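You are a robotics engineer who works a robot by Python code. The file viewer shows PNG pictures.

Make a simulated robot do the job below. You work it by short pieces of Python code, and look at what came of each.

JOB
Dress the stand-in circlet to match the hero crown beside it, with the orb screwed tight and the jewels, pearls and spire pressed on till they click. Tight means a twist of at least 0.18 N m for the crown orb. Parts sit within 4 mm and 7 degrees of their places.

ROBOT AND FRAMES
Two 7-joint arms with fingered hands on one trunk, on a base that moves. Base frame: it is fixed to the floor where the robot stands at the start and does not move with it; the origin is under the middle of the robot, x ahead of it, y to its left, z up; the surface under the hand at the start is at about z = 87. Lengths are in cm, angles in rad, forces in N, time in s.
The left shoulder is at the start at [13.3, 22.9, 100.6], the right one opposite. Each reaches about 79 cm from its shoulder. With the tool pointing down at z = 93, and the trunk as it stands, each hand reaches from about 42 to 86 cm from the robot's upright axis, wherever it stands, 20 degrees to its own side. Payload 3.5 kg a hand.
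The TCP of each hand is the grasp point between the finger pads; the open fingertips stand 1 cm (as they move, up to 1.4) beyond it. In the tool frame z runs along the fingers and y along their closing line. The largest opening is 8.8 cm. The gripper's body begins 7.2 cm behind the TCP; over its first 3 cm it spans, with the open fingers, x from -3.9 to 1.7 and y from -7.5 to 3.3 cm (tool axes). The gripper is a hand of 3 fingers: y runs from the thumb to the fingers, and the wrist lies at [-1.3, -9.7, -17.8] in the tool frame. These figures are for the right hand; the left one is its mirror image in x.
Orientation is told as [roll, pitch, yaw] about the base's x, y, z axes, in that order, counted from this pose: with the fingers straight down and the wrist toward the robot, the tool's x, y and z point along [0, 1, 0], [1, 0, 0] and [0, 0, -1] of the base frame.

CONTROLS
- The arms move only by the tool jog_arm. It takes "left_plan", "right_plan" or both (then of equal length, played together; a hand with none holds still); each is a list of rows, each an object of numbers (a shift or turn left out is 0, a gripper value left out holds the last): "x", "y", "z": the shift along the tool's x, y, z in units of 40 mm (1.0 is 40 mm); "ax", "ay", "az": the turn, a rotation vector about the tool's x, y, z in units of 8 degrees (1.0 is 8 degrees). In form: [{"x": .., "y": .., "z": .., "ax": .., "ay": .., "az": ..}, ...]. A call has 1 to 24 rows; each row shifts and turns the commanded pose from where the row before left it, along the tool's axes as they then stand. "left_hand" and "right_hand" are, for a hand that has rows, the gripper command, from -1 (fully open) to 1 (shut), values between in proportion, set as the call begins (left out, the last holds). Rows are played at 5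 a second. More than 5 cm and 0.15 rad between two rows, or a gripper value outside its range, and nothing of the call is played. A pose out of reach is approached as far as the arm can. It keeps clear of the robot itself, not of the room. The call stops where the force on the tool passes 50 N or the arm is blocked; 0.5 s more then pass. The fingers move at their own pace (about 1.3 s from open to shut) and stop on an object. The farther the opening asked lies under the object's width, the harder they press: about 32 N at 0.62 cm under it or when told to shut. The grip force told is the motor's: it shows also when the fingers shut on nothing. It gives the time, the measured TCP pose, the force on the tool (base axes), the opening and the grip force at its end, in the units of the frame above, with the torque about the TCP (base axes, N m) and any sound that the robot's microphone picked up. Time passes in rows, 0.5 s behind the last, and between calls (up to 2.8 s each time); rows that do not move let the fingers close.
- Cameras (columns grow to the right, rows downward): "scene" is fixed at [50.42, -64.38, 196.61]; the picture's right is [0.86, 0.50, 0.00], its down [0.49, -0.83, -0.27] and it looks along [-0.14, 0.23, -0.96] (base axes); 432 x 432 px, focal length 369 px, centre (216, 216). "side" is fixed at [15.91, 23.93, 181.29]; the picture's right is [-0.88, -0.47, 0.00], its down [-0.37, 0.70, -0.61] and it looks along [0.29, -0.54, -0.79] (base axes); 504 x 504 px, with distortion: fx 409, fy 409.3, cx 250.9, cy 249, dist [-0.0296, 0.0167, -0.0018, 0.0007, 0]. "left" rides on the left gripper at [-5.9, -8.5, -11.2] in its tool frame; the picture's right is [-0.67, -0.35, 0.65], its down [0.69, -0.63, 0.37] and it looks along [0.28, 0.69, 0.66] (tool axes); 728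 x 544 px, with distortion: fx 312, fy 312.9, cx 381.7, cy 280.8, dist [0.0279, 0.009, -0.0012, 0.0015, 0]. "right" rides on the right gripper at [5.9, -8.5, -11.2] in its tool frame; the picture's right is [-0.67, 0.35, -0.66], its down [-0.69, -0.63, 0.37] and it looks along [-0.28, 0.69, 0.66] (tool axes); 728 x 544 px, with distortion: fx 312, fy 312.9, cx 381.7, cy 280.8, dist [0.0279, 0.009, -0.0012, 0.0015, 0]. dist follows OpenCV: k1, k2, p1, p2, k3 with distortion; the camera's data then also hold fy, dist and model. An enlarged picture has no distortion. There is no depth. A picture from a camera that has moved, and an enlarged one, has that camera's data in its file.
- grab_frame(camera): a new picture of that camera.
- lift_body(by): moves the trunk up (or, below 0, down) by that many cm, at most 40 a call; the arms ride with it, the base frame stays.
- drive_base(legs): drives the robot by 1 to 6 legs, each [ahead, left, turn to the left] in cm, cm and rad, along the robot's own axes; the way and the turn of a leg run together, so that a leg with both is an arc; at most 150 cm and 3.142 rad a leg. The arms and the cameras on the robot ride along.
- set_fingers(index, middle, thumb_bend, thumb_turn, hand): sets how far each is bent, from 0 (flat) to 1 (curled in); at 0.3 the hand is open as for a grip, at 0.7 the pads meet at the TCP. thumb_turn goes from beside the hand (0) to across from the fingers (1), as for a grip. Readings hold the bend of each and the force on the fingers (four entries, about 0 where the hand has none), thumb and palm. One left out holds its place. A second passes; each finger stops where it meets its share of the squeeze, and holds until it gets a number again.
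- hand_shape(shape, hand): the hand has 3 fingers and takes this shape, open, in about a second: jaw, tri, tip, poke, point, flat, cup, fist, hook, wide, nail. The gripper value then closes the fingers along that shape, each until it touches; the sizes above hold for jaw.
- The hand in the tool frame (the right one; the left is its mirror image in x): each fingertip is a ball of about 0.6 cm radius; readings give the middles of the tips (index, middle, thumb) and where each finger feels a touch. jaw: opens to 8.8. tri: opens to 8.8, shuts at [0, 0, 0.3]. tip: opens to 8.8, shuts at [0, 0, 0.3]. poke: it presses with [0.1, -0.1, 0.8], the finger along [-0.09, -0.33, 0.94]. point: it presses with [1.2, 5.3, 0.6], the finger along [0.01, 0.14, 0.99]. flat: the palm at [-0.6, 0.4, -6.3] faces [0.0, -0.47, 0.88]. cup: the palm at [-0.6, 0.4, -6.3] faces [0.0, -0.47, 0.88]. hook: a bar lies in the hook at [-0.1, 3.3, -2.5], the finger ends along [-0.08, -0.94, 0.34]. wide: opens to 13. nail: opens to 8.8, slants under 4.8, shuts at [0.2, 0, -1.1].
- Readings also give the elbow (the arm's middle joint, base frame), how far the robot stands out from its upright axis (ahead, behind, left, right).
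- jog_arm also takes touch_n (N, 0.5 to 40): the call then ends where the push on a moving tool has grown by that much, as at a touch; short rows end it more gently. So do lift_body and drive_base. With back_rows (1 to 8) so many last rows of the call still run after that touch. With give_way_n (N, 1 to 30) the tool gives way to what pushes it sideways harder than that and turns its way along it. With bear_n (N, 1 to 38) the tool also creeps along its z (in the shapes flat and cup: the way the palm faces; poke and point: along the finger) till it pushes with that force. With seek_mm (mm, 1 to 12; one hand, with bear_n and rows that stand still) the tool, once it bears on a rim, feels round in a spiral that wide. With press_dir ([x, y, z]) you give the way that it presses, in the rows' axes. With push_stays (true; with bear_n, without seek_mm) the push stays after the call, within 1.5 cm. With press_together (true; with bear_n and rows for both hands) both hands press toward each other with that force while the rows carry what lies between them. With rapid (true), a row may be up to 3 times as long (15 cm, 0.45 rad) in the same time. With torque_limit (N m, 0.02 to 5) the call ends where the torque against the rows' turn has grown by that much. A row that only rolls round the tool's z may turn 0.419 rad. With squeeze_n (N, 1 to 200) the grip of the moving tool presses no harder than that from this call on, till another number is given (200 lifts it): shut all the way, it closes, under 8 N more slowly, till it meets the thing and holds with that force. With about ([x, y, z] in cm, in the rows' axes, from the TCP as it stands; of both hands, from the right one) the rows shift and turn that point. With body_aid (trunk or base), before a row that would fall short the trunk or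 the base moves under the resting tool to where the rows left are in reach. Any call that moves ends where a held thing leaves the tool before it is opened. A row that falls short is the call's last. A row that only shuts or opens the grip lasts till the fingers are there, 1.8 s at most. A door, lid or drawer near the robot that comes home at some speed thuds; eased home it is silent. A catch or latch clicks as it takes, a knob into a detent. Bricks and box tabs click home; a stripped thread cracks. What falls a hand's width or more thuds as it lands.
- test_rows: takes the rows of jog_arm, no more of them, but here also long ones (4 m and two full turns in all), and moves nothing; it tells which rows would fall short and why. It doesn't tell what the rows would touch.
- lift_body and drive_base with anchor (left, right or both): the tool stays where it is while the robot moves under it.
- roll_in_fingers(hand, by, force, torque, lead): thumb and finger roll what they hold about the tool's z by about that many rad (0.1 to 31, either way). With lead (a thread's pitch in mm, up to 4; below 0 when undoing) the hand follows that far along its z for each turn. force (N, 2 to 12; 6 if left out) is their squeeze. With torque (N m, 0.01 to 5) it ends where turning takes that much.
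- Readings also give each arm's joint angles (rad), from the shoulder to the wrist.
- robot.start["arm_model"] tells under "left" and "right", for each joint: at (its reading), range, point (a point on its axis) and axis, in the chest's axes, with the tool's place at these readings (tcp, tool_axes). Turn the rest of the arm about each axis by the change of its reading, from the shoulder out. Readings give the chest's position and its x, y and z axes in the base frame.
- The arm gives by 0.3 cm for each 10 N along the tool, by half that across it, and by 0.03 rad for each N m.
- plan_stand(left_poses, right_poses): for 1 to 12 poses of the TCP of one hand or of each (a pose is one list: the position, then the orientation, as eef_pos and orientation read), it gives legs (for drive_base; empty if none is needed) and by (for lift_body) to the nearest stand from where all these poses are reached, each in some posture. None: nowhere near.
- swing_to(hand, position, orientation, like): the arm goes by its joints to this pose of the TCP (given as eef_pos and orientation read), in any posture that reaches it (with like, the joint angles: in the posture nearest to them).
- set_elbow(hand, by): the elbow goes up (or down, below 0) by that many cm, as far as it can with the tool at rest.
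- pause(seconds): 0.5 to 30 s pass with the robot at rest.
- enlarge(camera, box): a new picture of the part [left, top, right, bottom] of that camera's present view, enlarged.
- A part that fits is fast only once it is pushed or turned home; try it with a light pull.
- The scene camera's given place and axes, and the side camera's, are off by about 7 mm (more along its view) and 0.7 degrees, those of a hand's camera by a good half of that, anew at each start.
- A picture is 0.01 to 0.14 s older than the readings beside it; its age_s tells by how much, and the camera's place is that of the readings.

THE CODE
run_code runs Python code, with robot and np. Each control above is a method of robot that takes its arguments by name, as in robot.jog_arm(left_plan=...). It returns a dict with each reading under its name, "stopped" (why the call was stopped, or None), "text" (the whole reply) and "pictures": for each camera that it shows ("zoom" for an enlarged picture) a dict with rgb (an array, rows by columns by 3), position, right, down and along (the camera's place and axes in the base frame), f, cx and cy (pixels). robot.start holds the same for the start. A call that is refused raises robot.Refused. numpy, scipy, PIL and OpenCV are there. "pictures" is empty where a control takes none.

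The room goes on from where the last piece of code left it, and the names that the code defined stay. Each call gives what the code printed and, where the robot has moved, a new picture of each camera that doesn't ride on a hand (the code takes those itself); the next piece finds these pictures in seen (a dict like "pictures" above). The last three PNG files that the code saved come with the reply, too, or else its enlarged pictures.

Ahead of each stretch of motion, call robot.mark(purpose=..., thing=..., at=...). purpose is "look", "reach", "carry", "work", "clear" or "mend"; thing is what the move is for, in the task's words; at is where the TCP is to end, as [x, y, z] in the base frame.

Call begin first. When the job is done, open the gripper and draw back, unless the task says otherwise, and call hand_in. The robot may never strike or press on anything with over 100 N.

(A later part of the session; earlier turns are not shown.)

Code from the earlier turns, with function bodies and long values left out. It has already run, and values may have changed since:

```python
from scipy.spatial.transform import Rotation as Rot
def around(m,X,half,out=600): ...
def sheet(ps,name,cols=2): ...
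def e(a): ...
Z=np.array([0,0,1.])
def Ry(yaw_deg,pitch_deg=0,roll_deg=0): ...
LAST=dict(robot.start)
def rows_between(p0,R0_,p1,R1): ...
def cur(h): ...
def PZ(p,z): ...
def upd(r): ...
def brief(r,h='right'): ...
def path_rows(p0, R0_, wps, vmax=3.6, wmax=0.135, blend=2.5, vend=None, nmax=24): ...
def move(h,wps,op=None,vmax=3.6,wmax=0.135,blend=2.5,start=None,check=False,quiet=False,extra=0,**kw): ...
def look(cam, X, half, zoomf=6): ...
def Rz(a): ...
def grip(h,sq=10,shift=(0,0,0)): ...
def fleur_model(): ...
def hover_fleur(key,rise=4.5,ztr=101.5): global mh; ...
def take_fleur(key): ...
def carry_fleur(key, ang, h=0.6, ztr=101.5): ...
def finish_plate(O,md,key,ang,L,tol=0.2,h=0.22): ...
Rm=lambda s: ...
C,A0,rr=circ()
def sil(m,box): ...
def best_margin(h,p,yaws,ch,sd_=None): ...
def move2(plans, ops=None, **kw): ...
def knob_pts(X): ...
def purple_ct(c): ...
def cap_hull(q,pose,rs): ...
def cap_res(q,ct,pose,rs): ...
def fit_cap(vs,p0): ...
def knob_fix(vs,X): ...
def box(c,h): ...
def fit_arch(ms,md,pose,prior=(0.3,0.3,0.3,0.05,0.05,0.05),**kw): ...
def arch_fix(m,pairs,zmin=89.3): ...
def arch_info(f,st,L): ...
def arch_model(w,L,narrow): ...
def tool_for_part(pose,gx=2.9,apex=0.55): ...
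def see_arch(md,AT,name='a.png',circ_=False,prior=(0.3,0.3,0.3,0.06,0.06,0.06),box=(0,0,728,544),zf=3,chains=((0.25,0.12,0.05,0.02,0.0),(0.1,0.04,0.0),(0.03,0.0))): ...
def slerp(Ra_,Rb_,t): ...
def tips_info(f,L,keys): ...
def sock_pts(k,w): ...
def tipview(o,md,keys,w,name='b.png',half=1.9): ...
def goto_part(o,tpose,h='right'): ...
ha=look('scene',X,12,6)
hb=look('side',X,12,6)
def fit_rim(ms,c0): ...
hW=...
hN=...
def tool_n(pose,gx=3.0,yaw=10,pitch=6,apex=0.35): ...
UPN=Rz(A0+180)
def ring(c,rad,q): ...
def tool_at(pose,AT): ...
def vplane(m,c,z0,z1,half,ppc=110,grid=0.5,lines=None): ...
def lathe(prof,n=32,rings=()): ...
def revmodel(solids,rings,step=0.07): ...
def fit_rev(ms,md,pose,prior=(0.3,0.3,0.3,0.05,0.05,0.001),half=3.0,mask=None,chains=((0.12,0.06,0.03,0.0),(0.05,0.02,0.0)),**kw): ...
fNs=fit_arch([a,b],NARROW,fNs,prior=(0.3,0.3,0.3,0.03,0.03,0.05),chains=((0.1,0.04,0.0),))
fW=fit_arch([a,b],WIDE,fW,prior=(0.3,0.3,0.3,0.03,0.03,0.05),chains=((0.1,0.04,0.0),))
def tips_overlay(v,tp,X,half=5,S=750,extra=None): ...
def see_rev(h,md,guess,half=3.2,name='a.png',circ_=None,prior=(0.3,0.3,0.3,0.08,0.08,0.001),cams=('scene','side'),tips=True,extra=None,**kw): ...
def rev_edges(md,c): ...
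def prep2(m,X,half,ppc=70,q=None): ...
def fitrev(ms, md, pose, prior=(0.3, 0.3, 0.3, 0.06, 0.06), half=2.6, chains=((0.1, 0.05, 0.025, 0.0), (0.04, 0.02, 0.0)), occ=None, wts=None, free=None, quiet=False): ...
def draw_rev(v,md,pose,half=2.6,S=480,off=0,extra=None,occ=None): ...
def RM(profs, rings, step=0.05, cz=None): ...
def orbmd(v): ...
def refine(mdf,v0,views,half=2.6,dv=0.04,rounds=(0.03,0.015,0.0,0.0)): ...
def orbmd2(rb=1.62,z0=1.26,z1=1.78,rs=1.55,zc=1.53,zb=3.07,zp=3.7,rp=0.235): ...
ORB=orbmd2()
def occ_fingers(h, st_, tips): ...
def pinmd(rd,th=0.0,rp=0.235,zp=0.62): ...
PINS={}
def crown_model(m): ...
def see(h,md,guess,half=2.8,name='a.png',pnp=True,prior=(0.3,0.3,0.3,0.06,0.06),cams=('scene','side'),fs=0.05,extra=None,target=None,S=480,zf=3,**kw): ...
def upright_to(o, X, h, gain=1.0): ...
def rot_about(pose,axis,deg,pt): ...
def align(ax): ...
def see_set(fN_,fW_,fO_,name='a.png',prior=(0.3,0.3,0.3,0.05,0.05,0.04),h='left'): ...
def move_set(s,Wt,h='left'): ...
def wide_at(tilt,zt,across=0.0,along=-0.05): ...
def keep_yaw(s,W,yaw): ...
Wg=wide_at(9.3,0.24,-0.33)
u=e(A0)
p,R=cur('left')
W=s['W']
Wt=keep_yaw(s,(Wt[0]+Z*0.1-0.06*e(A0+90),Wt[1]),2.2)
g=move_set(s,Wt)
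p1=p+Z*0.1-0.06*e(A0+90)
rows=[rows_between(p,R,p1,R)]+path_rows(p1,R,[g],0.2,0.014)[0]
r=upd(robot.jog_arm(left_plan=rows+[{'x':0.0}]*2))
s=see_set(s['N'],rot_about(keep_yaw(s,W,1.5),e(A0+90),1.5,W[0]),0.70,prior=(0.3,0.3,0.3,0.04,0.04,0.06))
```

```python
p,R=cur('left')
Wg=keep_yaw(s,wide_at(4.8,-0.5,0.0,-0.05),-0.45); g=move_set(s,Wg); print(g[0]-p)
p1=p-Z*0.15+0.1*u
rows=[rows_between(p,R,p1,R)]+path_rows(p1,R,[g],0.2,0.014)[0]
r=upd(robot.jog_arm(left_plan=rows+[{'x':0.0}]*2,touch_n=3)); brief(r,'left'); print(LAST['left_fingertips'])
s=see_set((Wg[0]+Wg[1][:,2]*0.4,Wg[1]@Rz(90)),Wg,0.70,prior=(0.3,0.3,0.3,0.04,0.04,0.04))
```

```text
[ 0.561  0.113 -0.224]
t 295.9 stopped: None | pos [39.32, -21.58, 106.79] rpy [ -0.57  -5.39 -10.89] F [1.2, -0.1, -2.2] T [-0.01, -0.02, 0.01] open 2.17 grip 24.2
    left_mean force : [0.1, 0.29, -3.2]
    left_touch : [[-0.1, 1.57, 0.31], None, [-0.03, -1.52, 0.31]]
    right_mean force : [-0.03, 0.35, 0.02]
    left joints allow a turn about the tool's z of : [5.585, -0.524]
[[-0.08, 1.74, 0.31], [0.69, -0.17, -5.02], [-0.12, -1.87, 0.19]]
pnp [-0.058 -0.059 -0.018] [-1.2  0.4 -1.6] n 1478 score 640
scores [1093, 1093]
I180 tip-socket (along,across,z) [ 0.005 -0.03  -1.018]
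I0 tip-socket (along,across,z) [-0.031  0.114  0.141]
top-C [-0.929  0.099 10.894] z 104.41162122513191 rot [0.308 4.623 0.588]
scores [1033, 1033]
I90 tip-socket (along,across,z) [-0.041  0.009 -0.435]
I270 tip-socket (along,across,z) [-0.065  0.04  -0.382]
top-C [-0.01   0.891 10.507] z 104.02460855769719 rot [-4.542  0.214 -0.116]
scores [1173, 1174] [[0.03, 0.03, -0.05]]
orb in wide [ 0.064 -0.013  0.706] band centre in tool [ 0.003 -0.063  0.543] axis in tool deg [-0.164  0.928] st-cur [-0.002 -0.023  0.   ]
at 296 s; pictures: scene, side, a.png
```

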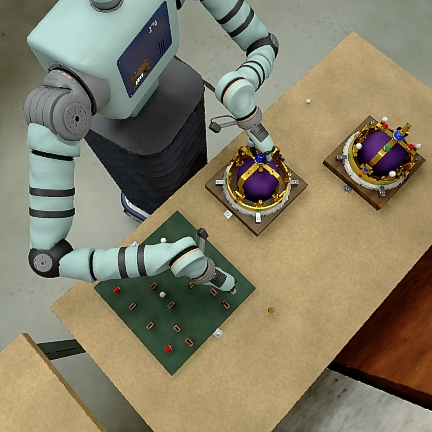

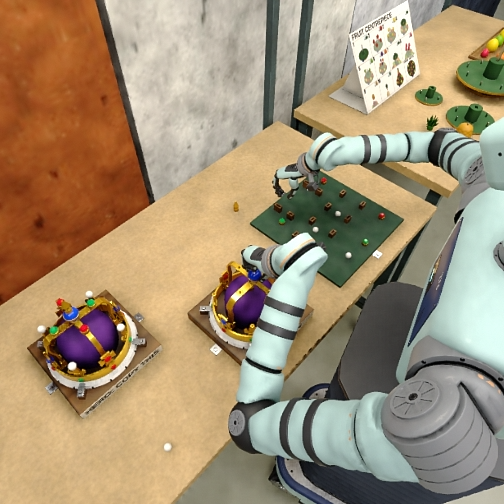

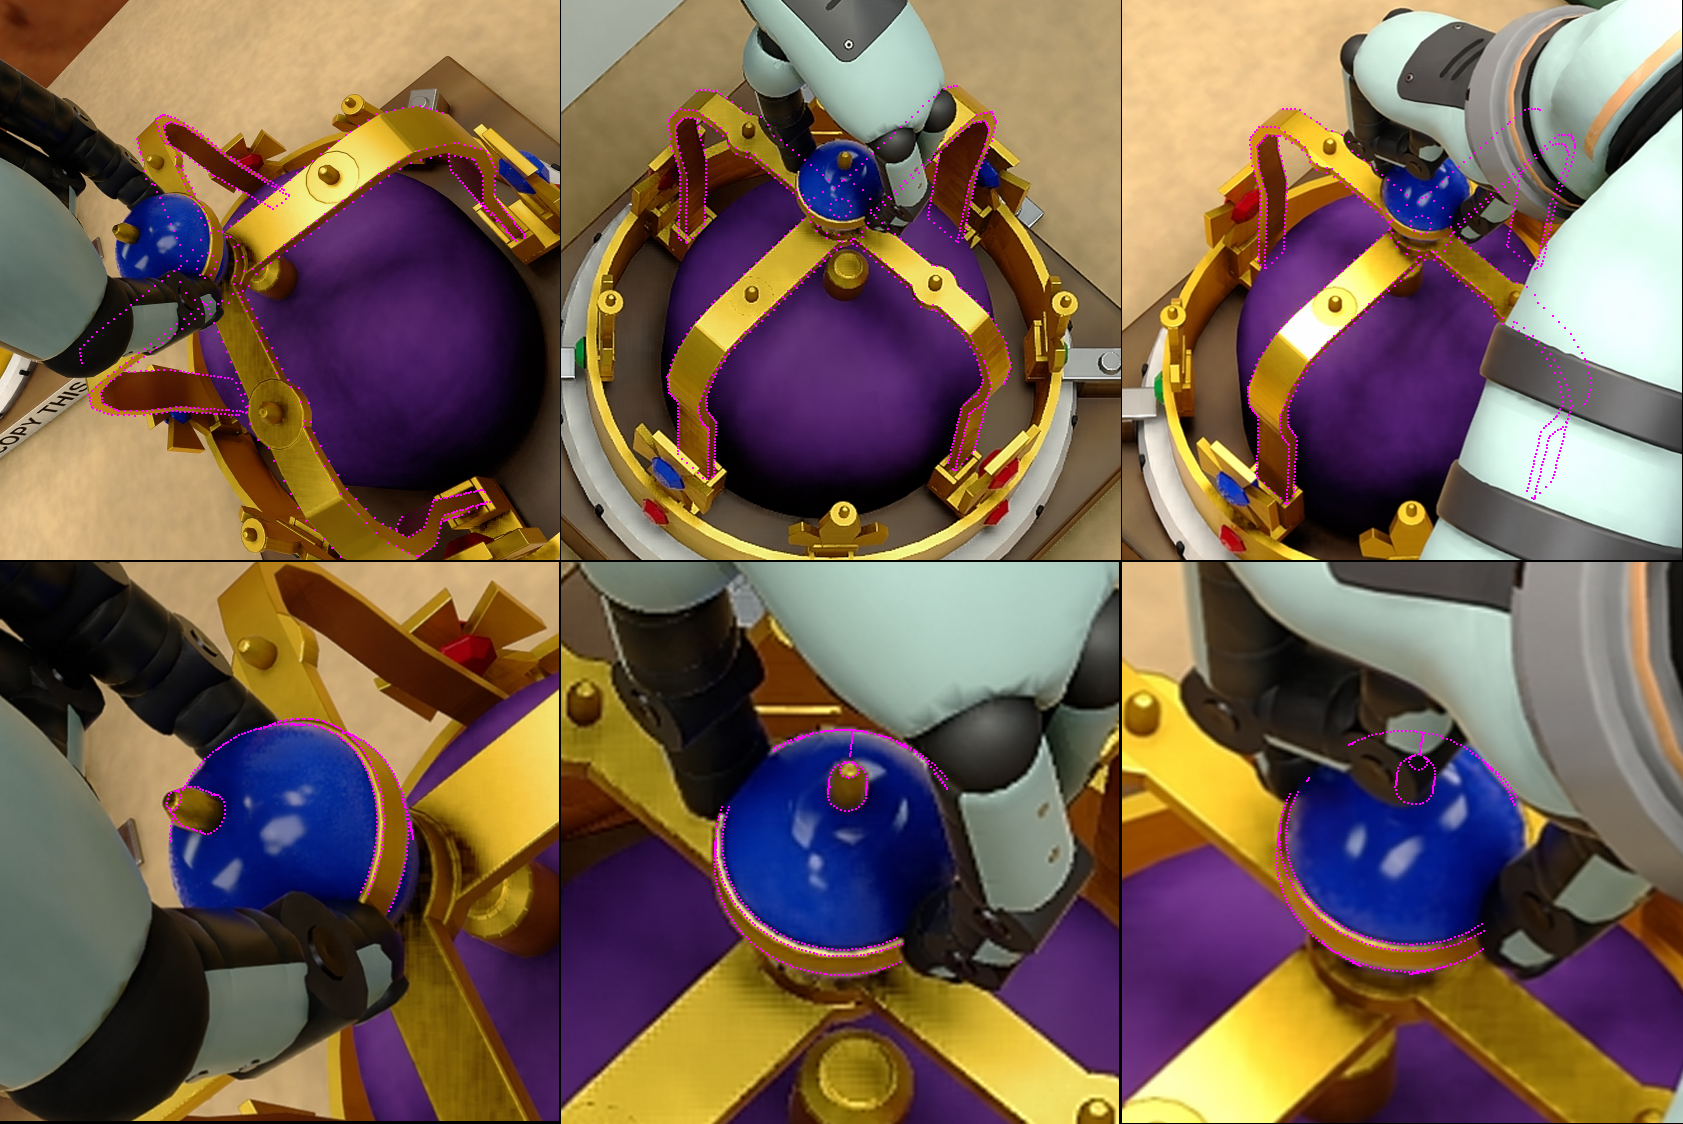

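```python
p,R=cur('left')
g0=move_set(s,keep_yaw(s,wide_at(4.5,-0.41,0.02,-0.14),-2.0)); g1=move_set(s,keep_yaw(s,wide_at(2.6,-0.8,0.0,-0.12),-2.0)); Wg=wide_at(0.0,-1.55,0.0,-0.05); g2=move_set(s,keep_yaw(s,Wg,-2.0))
rows=path_rows(p,R,[g0],0.2,0.025)[0]+path_rows(*g0,[g1,g2],0.22,0.014,0.2)[0]; print(len(rows))
r=upd(robot.jog_arm(left_plan=rows+[{'x':0.0}]*2,touch_n=3)); brief(r,'left'); print(LAST['left_fingertips'])
fr_=np.clip((p[2]-cur('left')[0][2])/(p[2]-g2[0][2]),0,1); Wg=wide_at(4.5*(1-fr_),-0.41-1.14*fr_)
s=see_set((Wg[0]+Wg[1][:,2]*0.4,Wg[1]@Rz(90)),Wg,0.70,prior=(0.3,0.3,0.3,0.04,0.04,0.04))
```

```text
11
t 298.7 stopped: None | pos [40.27, -21.94, 105.46] rpy [ -0.17  -1.26 -12.95] F [-0.6, -0.2, -2.9] T [0.01, 0.03, 0.04] open 2.17 grip 24.1
    left_mean force : [0.12, 0.36, -3.65]
    left_touch : [[-0.14, 1.56, 0.39], None, [-0.05, -1.62, 0.28]]
    right_mean force : [-0.67, 0.09, 0.05]
    left joints allow a turn about the tool's z of : [5.411, -0.524]
[[-0.08, 1.74, 0.31], [0.69, -0.17, -5.02], [-0.12, -1.87, 0.19]]
pnp [-0.006 -0.093  0.125] [-2.3  2.6 -0.8] n 1460 score 659
scores [944, 944]
I180 tip-socket (along,across,z) [-0.023  0.06  -1.656]
I0 tip-socket (along,across,z) [-0.011  0.018 -1.615]
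top-C [-0.049 -0.015  9.735] z 103.25193159385437 rot [-0.277  0.167 -0.137]
scores [932, 932]
I90 tip-socket (along,across,z) [-0.04  -0.042 -1.551]
I270 tip-socket (along,across,z) [-0.063  0.054 -1.649]
top-C [-0.126  0.025  9.35 ] z 102.86706864335372 rot [-0.101 -0.394 -0.382]
scores [1126, 1126] [[0.03, 0.02, -0.06]]
orb in wide [ 0.03  -0.036  0.702] band centre in tool [-0.027 -0.07   0.554] axis in tool deg [-0.679  1.189] st-cur [ 0.076 -0.064  0.185]
at 299 s; pictures: scene, side, a.png
```

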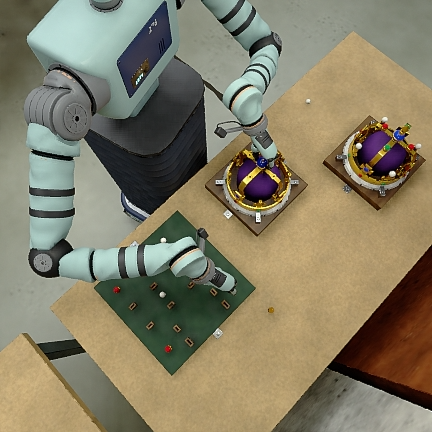

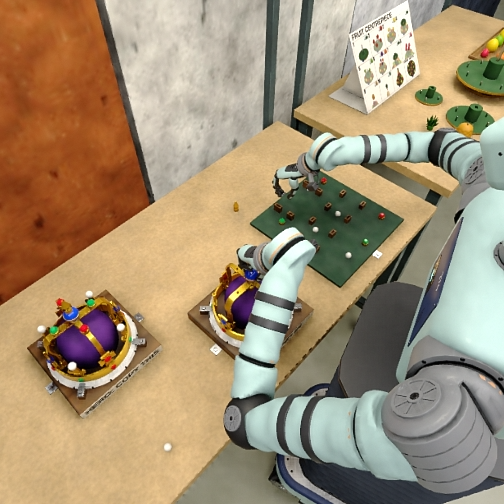

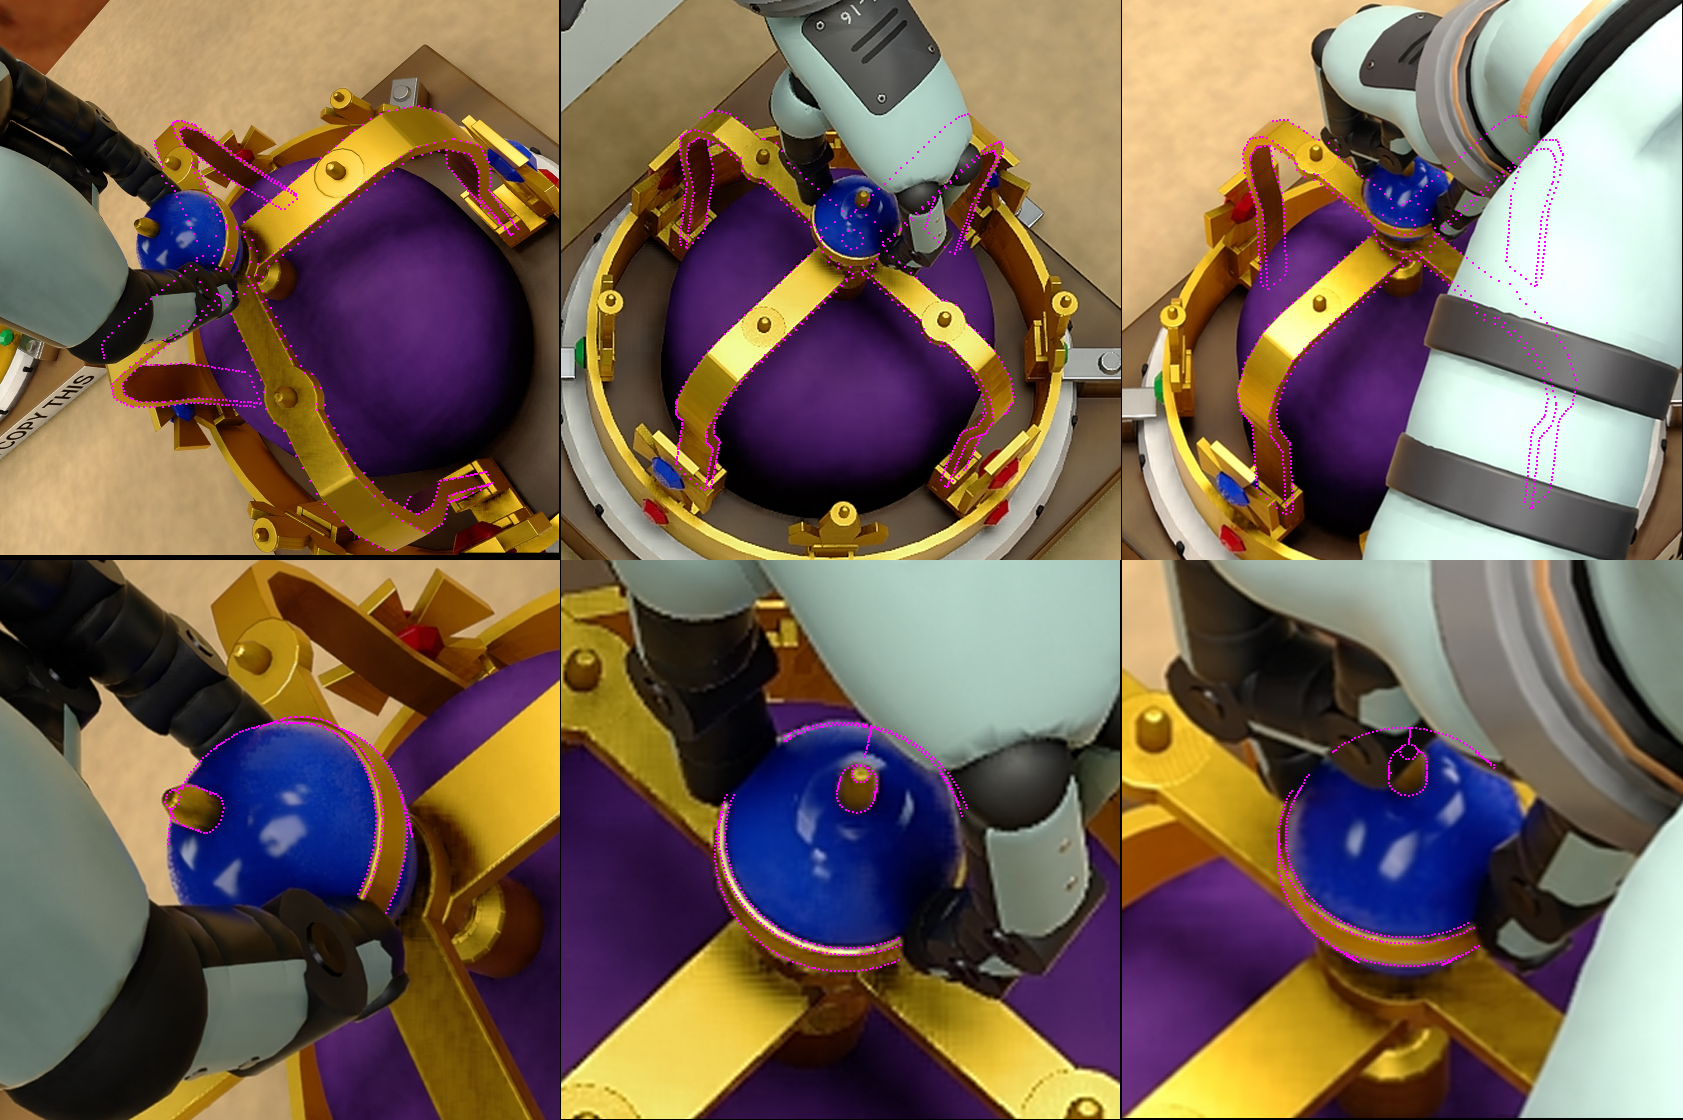

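```python
p,R=cur('left'); st_=s['st']
tgt=PZ(PINS['stud'],102.757+0.70+1.52+0.38)+(p-st_[0]); Rt=Ry(-13); print(tgt-p)
r=upd(robot.jog_arm(left_plan=path_rows(p,R,[(tgt,Rt)],0.15,0.02)[0])); brief(r,'left')
robot.mark(purpose='work',thing='orb',at=[float(x) for x in tgt-Z*0.3])
r=upd(robot.roll_in_fingers(hand='left',by=6.3,force=6,torque=0.22,lead=1.0)); brief(r,'left'); print(r['text'][:600]); print(LAST['left_fingertips'])
s=see_set(fNs,fW,0.6,prior=(0.3,0.3,0.3,0.04,0.04,0.04))
```

```text
[-0.059  0.081 -0.288]
t 299.7 stopped: None | pos [40.23, -21.72, 105.47] rpy [  0.23  -0.29 -12.83] F [1.1, -0.5, 0.5] T [-0.01, -0.06, 0.03] open 2.17 grip 24.2
    left_touch : [[-0.06, 1.61, 0.42], None, [-0.09, -1.59, 0.29]]
    left joints allow a turn about the tool's z of : [3.142, -0.524]
t 322.1 stopped: None | pos [40.37, -21.89, 105.3] rpy [  0.23  -0.17 -12.95] F [0.2, -0.1, -0.1] T [0.0, 0.0, 0.02] open 3.33 grip 0.1
    fingers rolled : 6.248
    strokes : 11
t: 322.1
left_eef_pos: [40.37, -21.89, 105.3]
left_orientation: [0.004, -0.003, -0.226]
left_ft_force: [0.2, -0.1, -0.1]
left_wrist_torque: [0.0, 0.0, 0.02]
left_opening: 3.33
left_gripper_force: 0.1
left_shape: tip
left_bend: [0.55, 0.95, 0.53, 1.0]
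left_finger forces: [0.0, 0.1, 0.0, 0.0, 0.1, 0.0]
left_fingertips: [[-0.17, 2.2, 0.34], [0.71, -0.13, -4.2], [-0.1, -2.48, 0.21]]
left_joint angles: [0.764, 0.302, -0.85, 2.023, 1.075, -2.213, 1.756]
left_elbow: [24.46, 6.55, 110.78]
right_eef_pos: [46.9, -54.27, 99.0]
right_orientation: [0.0, 0.004, 0.003]
right_ft_force: [-0.6, 0.1, -0.1]
right
[[-0.17, 2.2, 0.34], [0.71, -0.13, -4.2], [-0.1, -2.48, 0.21]]
pnp [-0.105 -0.026  0.037] [-1.4  0.9 -1.3] n 1482 score 641
scores [911, 911]
I180 tip-socket (along,across,z) [-0.039  0.025 -1.739]
I0 tip-socket (along,across,z) [-0.027  0.025 -1.744]
top-C [-0.029  0.048  9.629] z 103.14608161097797 rot [ 0.109 -0.015  0.027]
scores [890, 890]
I90 tip-socket (along,across,z) [ 0.075  0.022 -1.677]
I270 tip-socket (along,across,z) [ 0.05   0.038 -1.717]
top-C [0.033 0.03  9.253] z 102.77046472952516 rot [ 0.002 -0.16  -0.064]
scores [1383, 1383] [[0.04, 0.04, -0.08]]
orb in wide [ 0.031 -0.02   0.545] band centre in tool [-0.008 -0.017  0.53 ] axis in tool deg [-0.056  0.197] st-cur [-0.034  0.046  0.065]
at 322 s; pictures: scene, side, a.png
```

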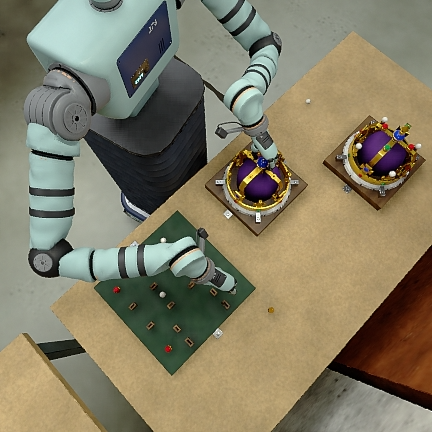

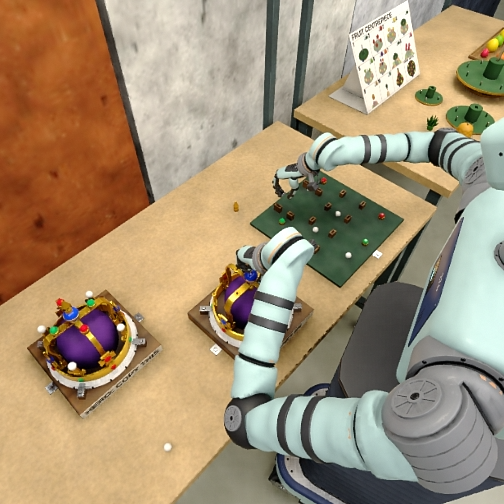

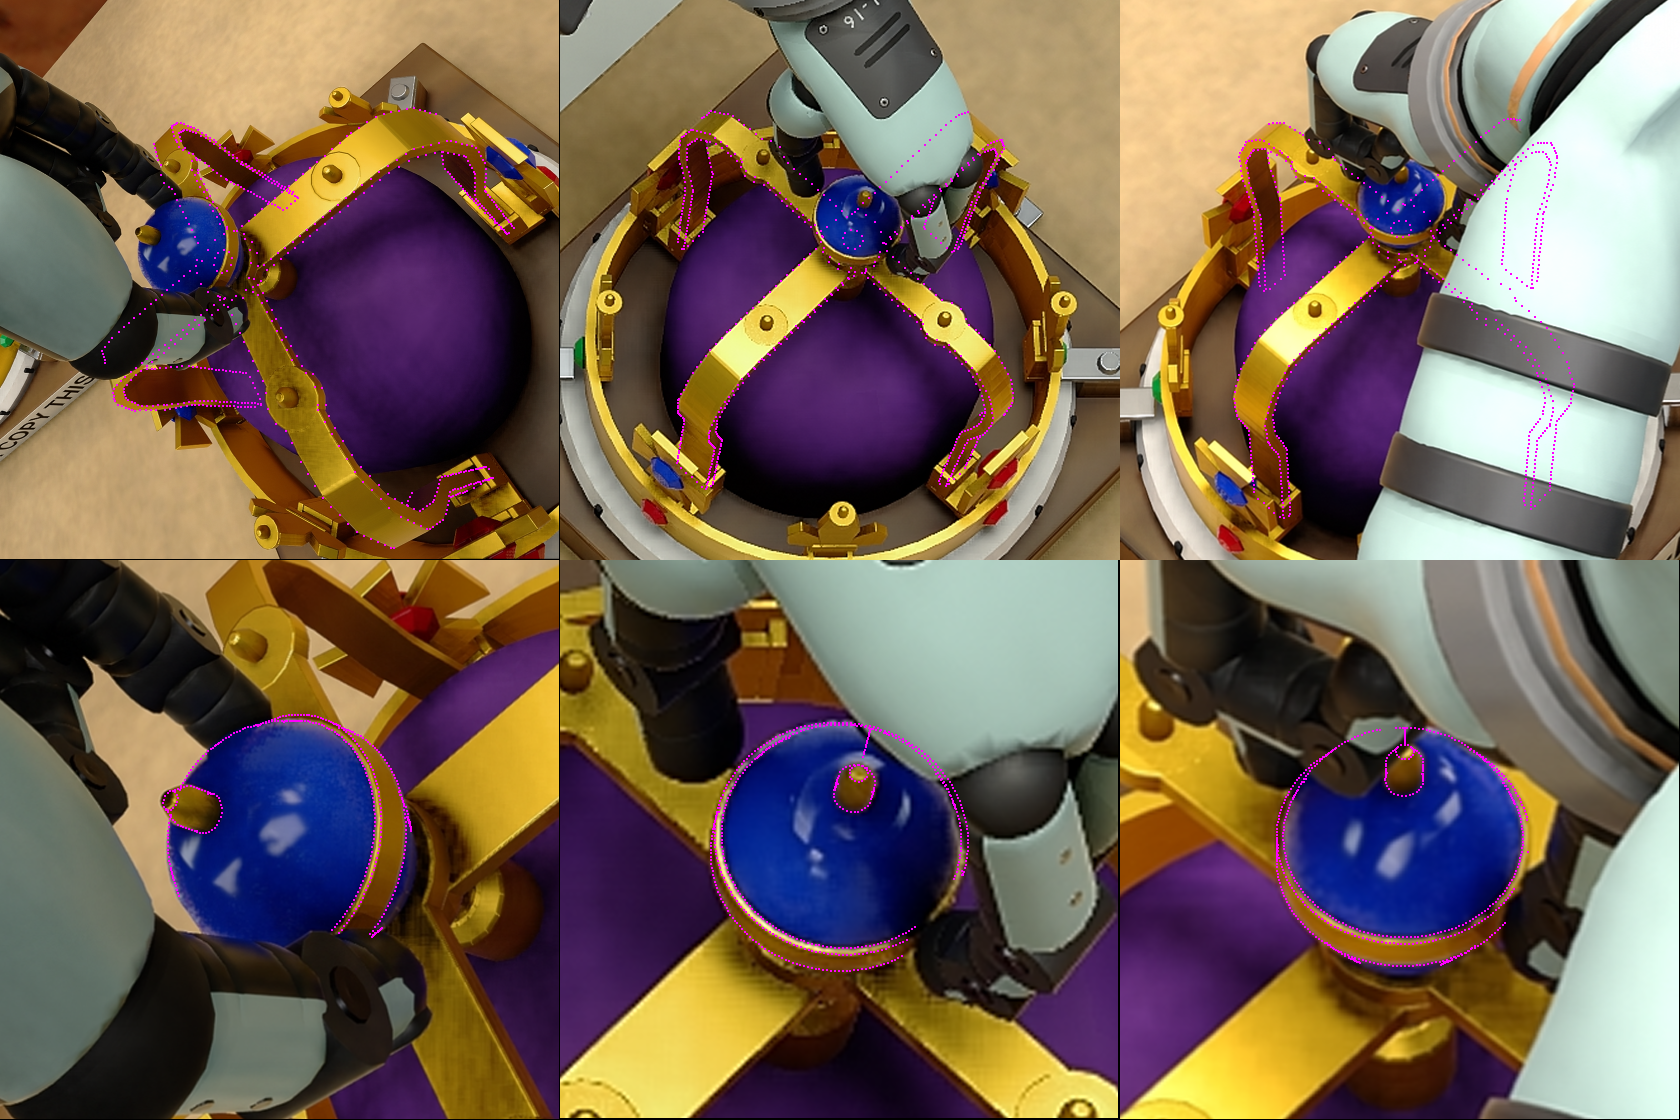

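```python
r=upd(robot.jog_arm(left_plan=[{'z':0.12/4}]))
r=upd(robot.roll_in_fingers(hand='left',by=10,force=7,torque=0.23,lead=1.6)); brief(r,'left'); print(r['stopped']); print(LAST['left_fingertips'])
s=see_set(fNs,fW,0.4,prior=(0.3,0.3,0.3,0.04,0.04,0.04))
```

```text
t 360.6 stopped: None | pos [40.31, -21.86, 104.7] rpy [  0.23  -0.17 -12.95] F [-1.2, 0.6, -0.1] T [-0.02, -0.01, -0.05] open 3.65 grip 0.1
    left_mean force : [0.11, -0.3, 0.12]
    right_mean force : [-0.08, 0.17, -0.04]
    fingers rolled : 9.966
    strokes : 18
None
[[-0.07, 2.24, 0.29], [0.68, -0.33, -4.33], [0.0, -2.54, 0.23]]
pnp [-0.007 -0.045  0.143] [-2.   2.   0.9] n 1481 score 620
scores [883, 884]
I180 tip-socket (along,across,z) [-0.035  0.033 -1.723]
I0 tip-socket (along,across,z) [-0.023  0.036 -1.748]
top-C [-0.009  0.045  9.635] z 103.15215325873302 rot [ 0.048 -0.094  0.042]
scores [871, 871]
I90 tip-socket (along,across,z) [ 0.072  0.027 -1.697]
I270 tip-socket (along,across,z) [ 0.048  0.034 -1.724]
top-C [0.04  0.033 9.239] z 102.75683300083568 rot [-0.014 -0.106 -0.027]
scores [1360, 1356] [[0.04, 0.03, -0.07]]
orb in wide [ 0.033 -0.033  0.336] band centre in tool [ 0.021 -0.019  0.279] axis in tool deg [0.005 0.187] st-cur [ 0.025 -0.01   0.192]
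at 361 s; pictures: scene, side, a.png
```

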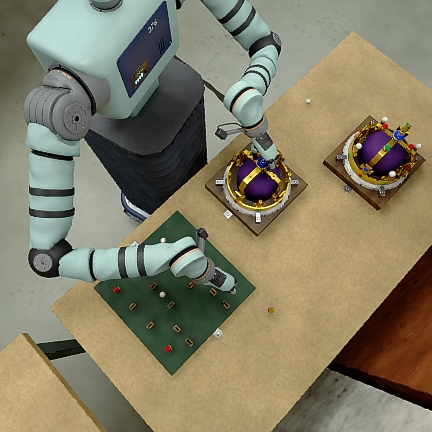

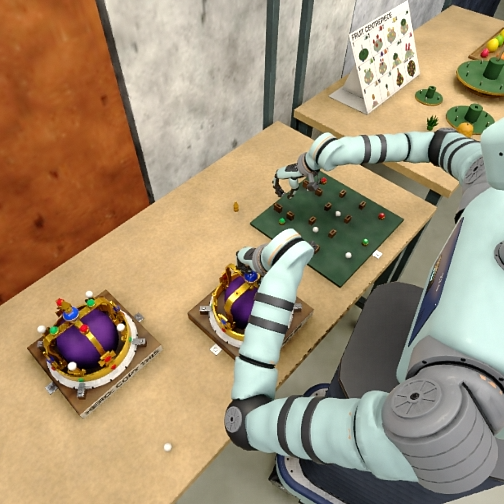

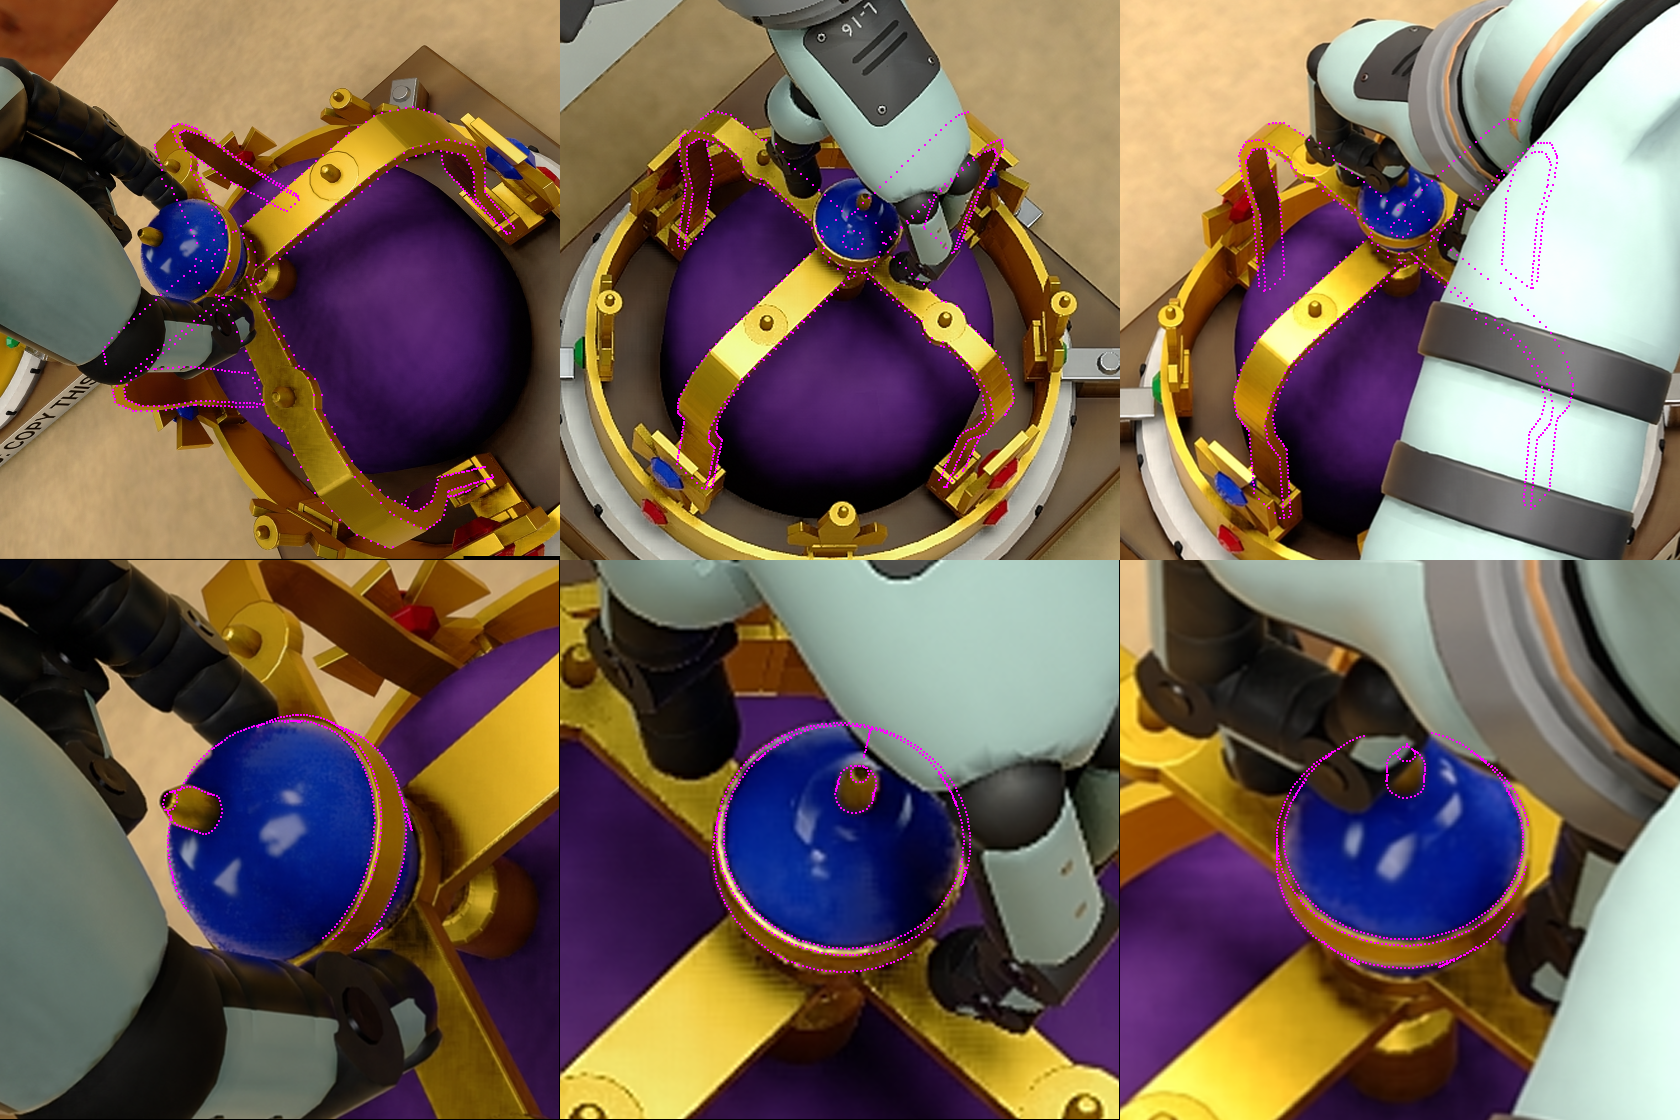

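```python
r=grip('left',sq=30,shift=(0.02,0,-0.06))
p,R=cur('left')
def wrist(deg,n,lim,still=2):
    p,R=cur('left'); wv=R.T@(-Z)
    rows=[dict(ax=float(wv[0]*deg/8),ay=float(wv[1]*deg/8),az=float(wv[2]*deg/8)) for _ in range(n)]+[{'x':0.0}]*still
    r=upd(robot.jog_arm(left_plan=rows,torque_limit=lim)); brief(r,'left'); print(r['left_fingertips'],r['left_finger forces']); return r
print('T0',r['left_wrist_torque'])
r=wrist(1.6,22,0.18)
```

```text
grip: F None [-0.6, -1.1, 0.8] open 2.31 grip 28.7 ff [25.6, 0.0, 0.0, 0.0, 25.1, 0.1] touch [[0.07, 1.61, 0.29], None, [-0.02, -1.54, 0.29]] tips [[0.03, 1.68, 0.33], [0.76, -0.32, -4.47], [-0.04, -1.8, 0.2]] None
T0 [0.0, -0.03, -0.01]
t 366.6 stopped: None | pos [40.31, -21.75, 104.95] rpy [  0.29  -0.29 -48.07] F [-1.2, -2.7, 0.2] T [-0.05, -0.03, 0.02] open 2.2 grip 29.1
    left_mean force : [-0.99, -2.12, 0.7]
    left_touch : [[0.0, 1.65, 0.35], None, [0.01, -1.5, 0.28]]
    right_mean force : [0.01, 0.08, 0.07]
    left joints allow a turn about the tool's z of : [2.618, -1.222]
[[0.03, 1.68, 0.33], [0.68, -0.24, -4.91], [-0.04, -1.8, 0.2]] [27.8, 0.0, 0.0, 0.0, 26.2, 0.0]
at 367 s; pictures: scene, side
```

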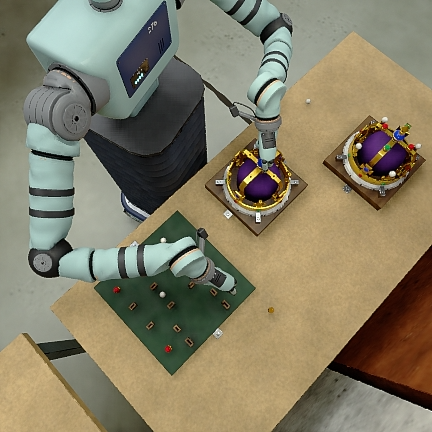

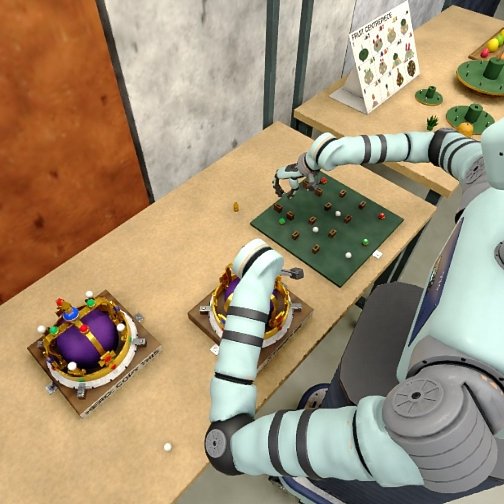

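```python
hO=fitrev([ha,hb],ORB,(hN[0],np.eye(3)),prior=(0.3,0.3,0.3,0.002,0.002)); print('hero orb over narrow top',hO[0]-hN[0],'over wide',hO[0]-hW[0])
sO=fitrev([s['a'],s['b']],ORB,(s['N'][0],np.eye(3)),prior=(0.3,0.3,0.3,0.002,0.002)); print('stand-in',sO[0]-s['N'][0],sO[0]-s['W'][0])
s2=see_set(fNs,fW,0.35,prior=(0.3,0.3,0.3,0.04,0.04,0.04))
```

```text
scores [1194, 1194] []
hero orb over narrow top [ 0.002  0.009 -0.022] over wide [-0.005  0.003  0.346]
scores [1062, 1062] []
stand-in [-0.016  0.029 -0.072] [0.007 0.028 0.323]
pnp [-0.053 -0.045 -0.022] [-1.1  1.1 -1.3] n 1483 score 711
scores [912, 912]
I180 tip-socket (along,across,z) [-0.067  0.012 -1.673]
I0 tip-socket (along,across,z) [-0.055  0.025 -1.74 ]
top-C [-0.008  0.033  9.664] z 103.18097385352905 rot [ 0.067 -0.262  0.079]
scores [795, 795]
I90 tip-socket (along,across,z) [ 0.068  0.032 -1.71 ]
I270 tip-socket (along,across,z) [ 0.043  0.047 -1.687]
top-C [ 0.073 -0.032  9.251] z 102.76880589624109 rot [ 0.373  0.09  -0.063]
scores [627, 630] [[0.05, 0.0, -0.01]]
orb in wide [ 0.015 -0.058  0.362] band centre in tool [0.085 0.04  0.412] axis in tool deg [0.578 0.563] st-cur [ 0.022 -0.123  0.112]
at 367 s; pictures: a.png
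```

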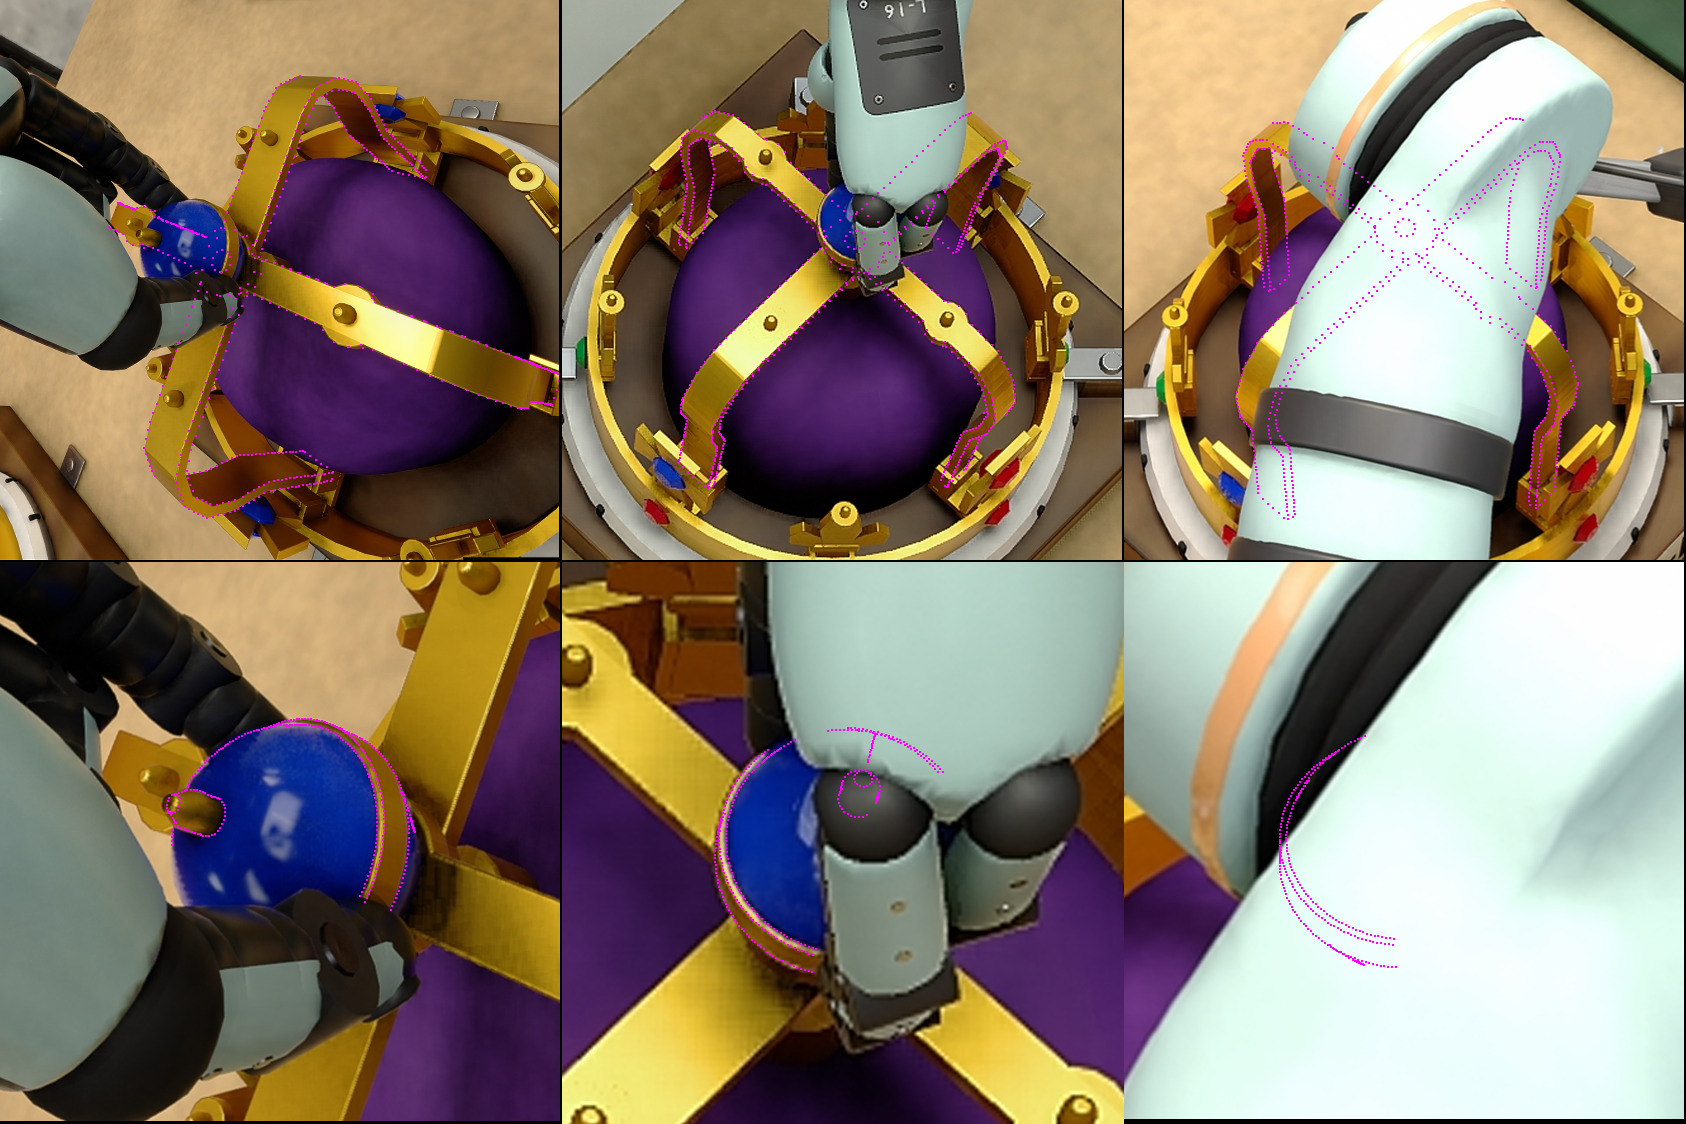

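```python
p,R=cur('left'); wv=R.T@(-Z); sh=R.T@np.array([-0.04,-0.08,0])/4
rows=[dict(ax=float(wv[0]*2.4/8),ay=float(wv[1]*2.4/8),az=float(wv[2]*2.4/8)) for _ in range(22)]+[{'x':0.0}]*2
rows[0].update(x=float(sh[0]),y=float(sh[1]),z=float(sh[2]))
r=upd(robot.jog_arm(left_plan=rows,torque_limit=0.17)); brief(r,'left'); print(r['left_fingertips'],r['left_finger forces'])
```

```text
t 371.5 stopped: None | pos [40.12, -21.9, 105.02] rpy [   0.11   -0.34 -100.67] F [1.4, 3.1, 1.5] T [-0.03, -0.02, 0.04] open 2.15 grip 30.2
    left_mean force : [-0.08, 3.07, 1.97]
    left_touch : [[0.0, 1.5, 0.37], None, [-0.01, -1.63, 0.27]]
    right_mean force : [0.41, -0.27, -0.07]
    left joints allow a turn about the tool's z of : [3.84, -1.92]
[[-0.01, 1.68, 0.37], [0.68, -0.24, -4.91], [-0.04, -1.8, 0.2]] [26.1, 0.1, 0.0, 0.0, 29.1, 0.1]
at 372 s; pictures: scene, side
```

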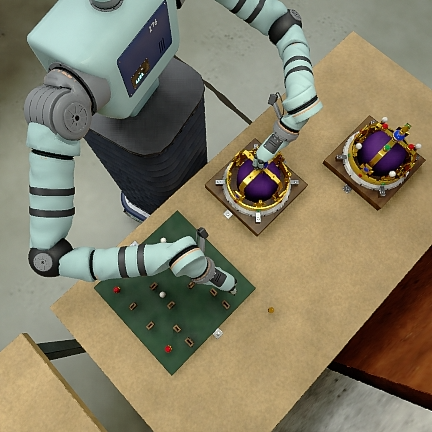

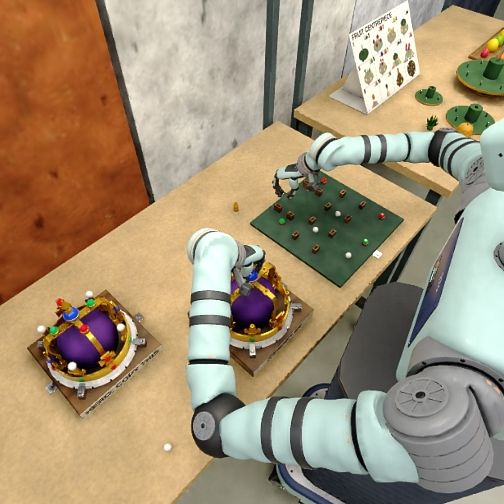

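```python
g=robot.grab_frame(camera='left'); print([k for k in g.keys()]); 
s2=see_set(fNs,fW,0.35,prior=(0.3,0.3,0.3,0.04,0.04,0.04))
X=PZ(C,103.3); sheet([around(v,X,2.2,550) for v in (look('left',X,3,6),s2['a'],s2['b'])],'b.png',3)
```

```text
['stopped', 'text', 'taken', 'pictures']
pnp [ 0.058 -0.07  -0.001] [ 1.6  3.1 -1.1] n 1467 score 608
scores [958, 958]
I180 tip-socket (along,across,z) [-0.001 -0.035 -1.718]
I0 tip-socket (along,across,z) [ 0.011 -0.051 -1.71 ]
top-C [-0.001 -0.117  9.656] z 103.17348794261073 rot [-0.381  0.035 -0.033]
scores [963, 963]
I90 tip-socket (along,across,z) [ 0.019 -0.048 -1.647]
I270 tip-socket (along,across,z) [-0.006 -0.04  -1.7  ]
top-C [-0.033 -0.053  9.276] z 102.79362245070523 rot [ 0.045 -0.212 -0.035]
scores [790, 786] [[0.02, -0.03, -0.04]]
orb in wide [-0.063 -0.041  0.311] band centre in tool [ 0.159 -0.02   0.448] axis in tool deg [-0.012  0.659] st-cur [ 0.1   -0.091  0.052]
at 372 s; pictures: a.png, b.png
```

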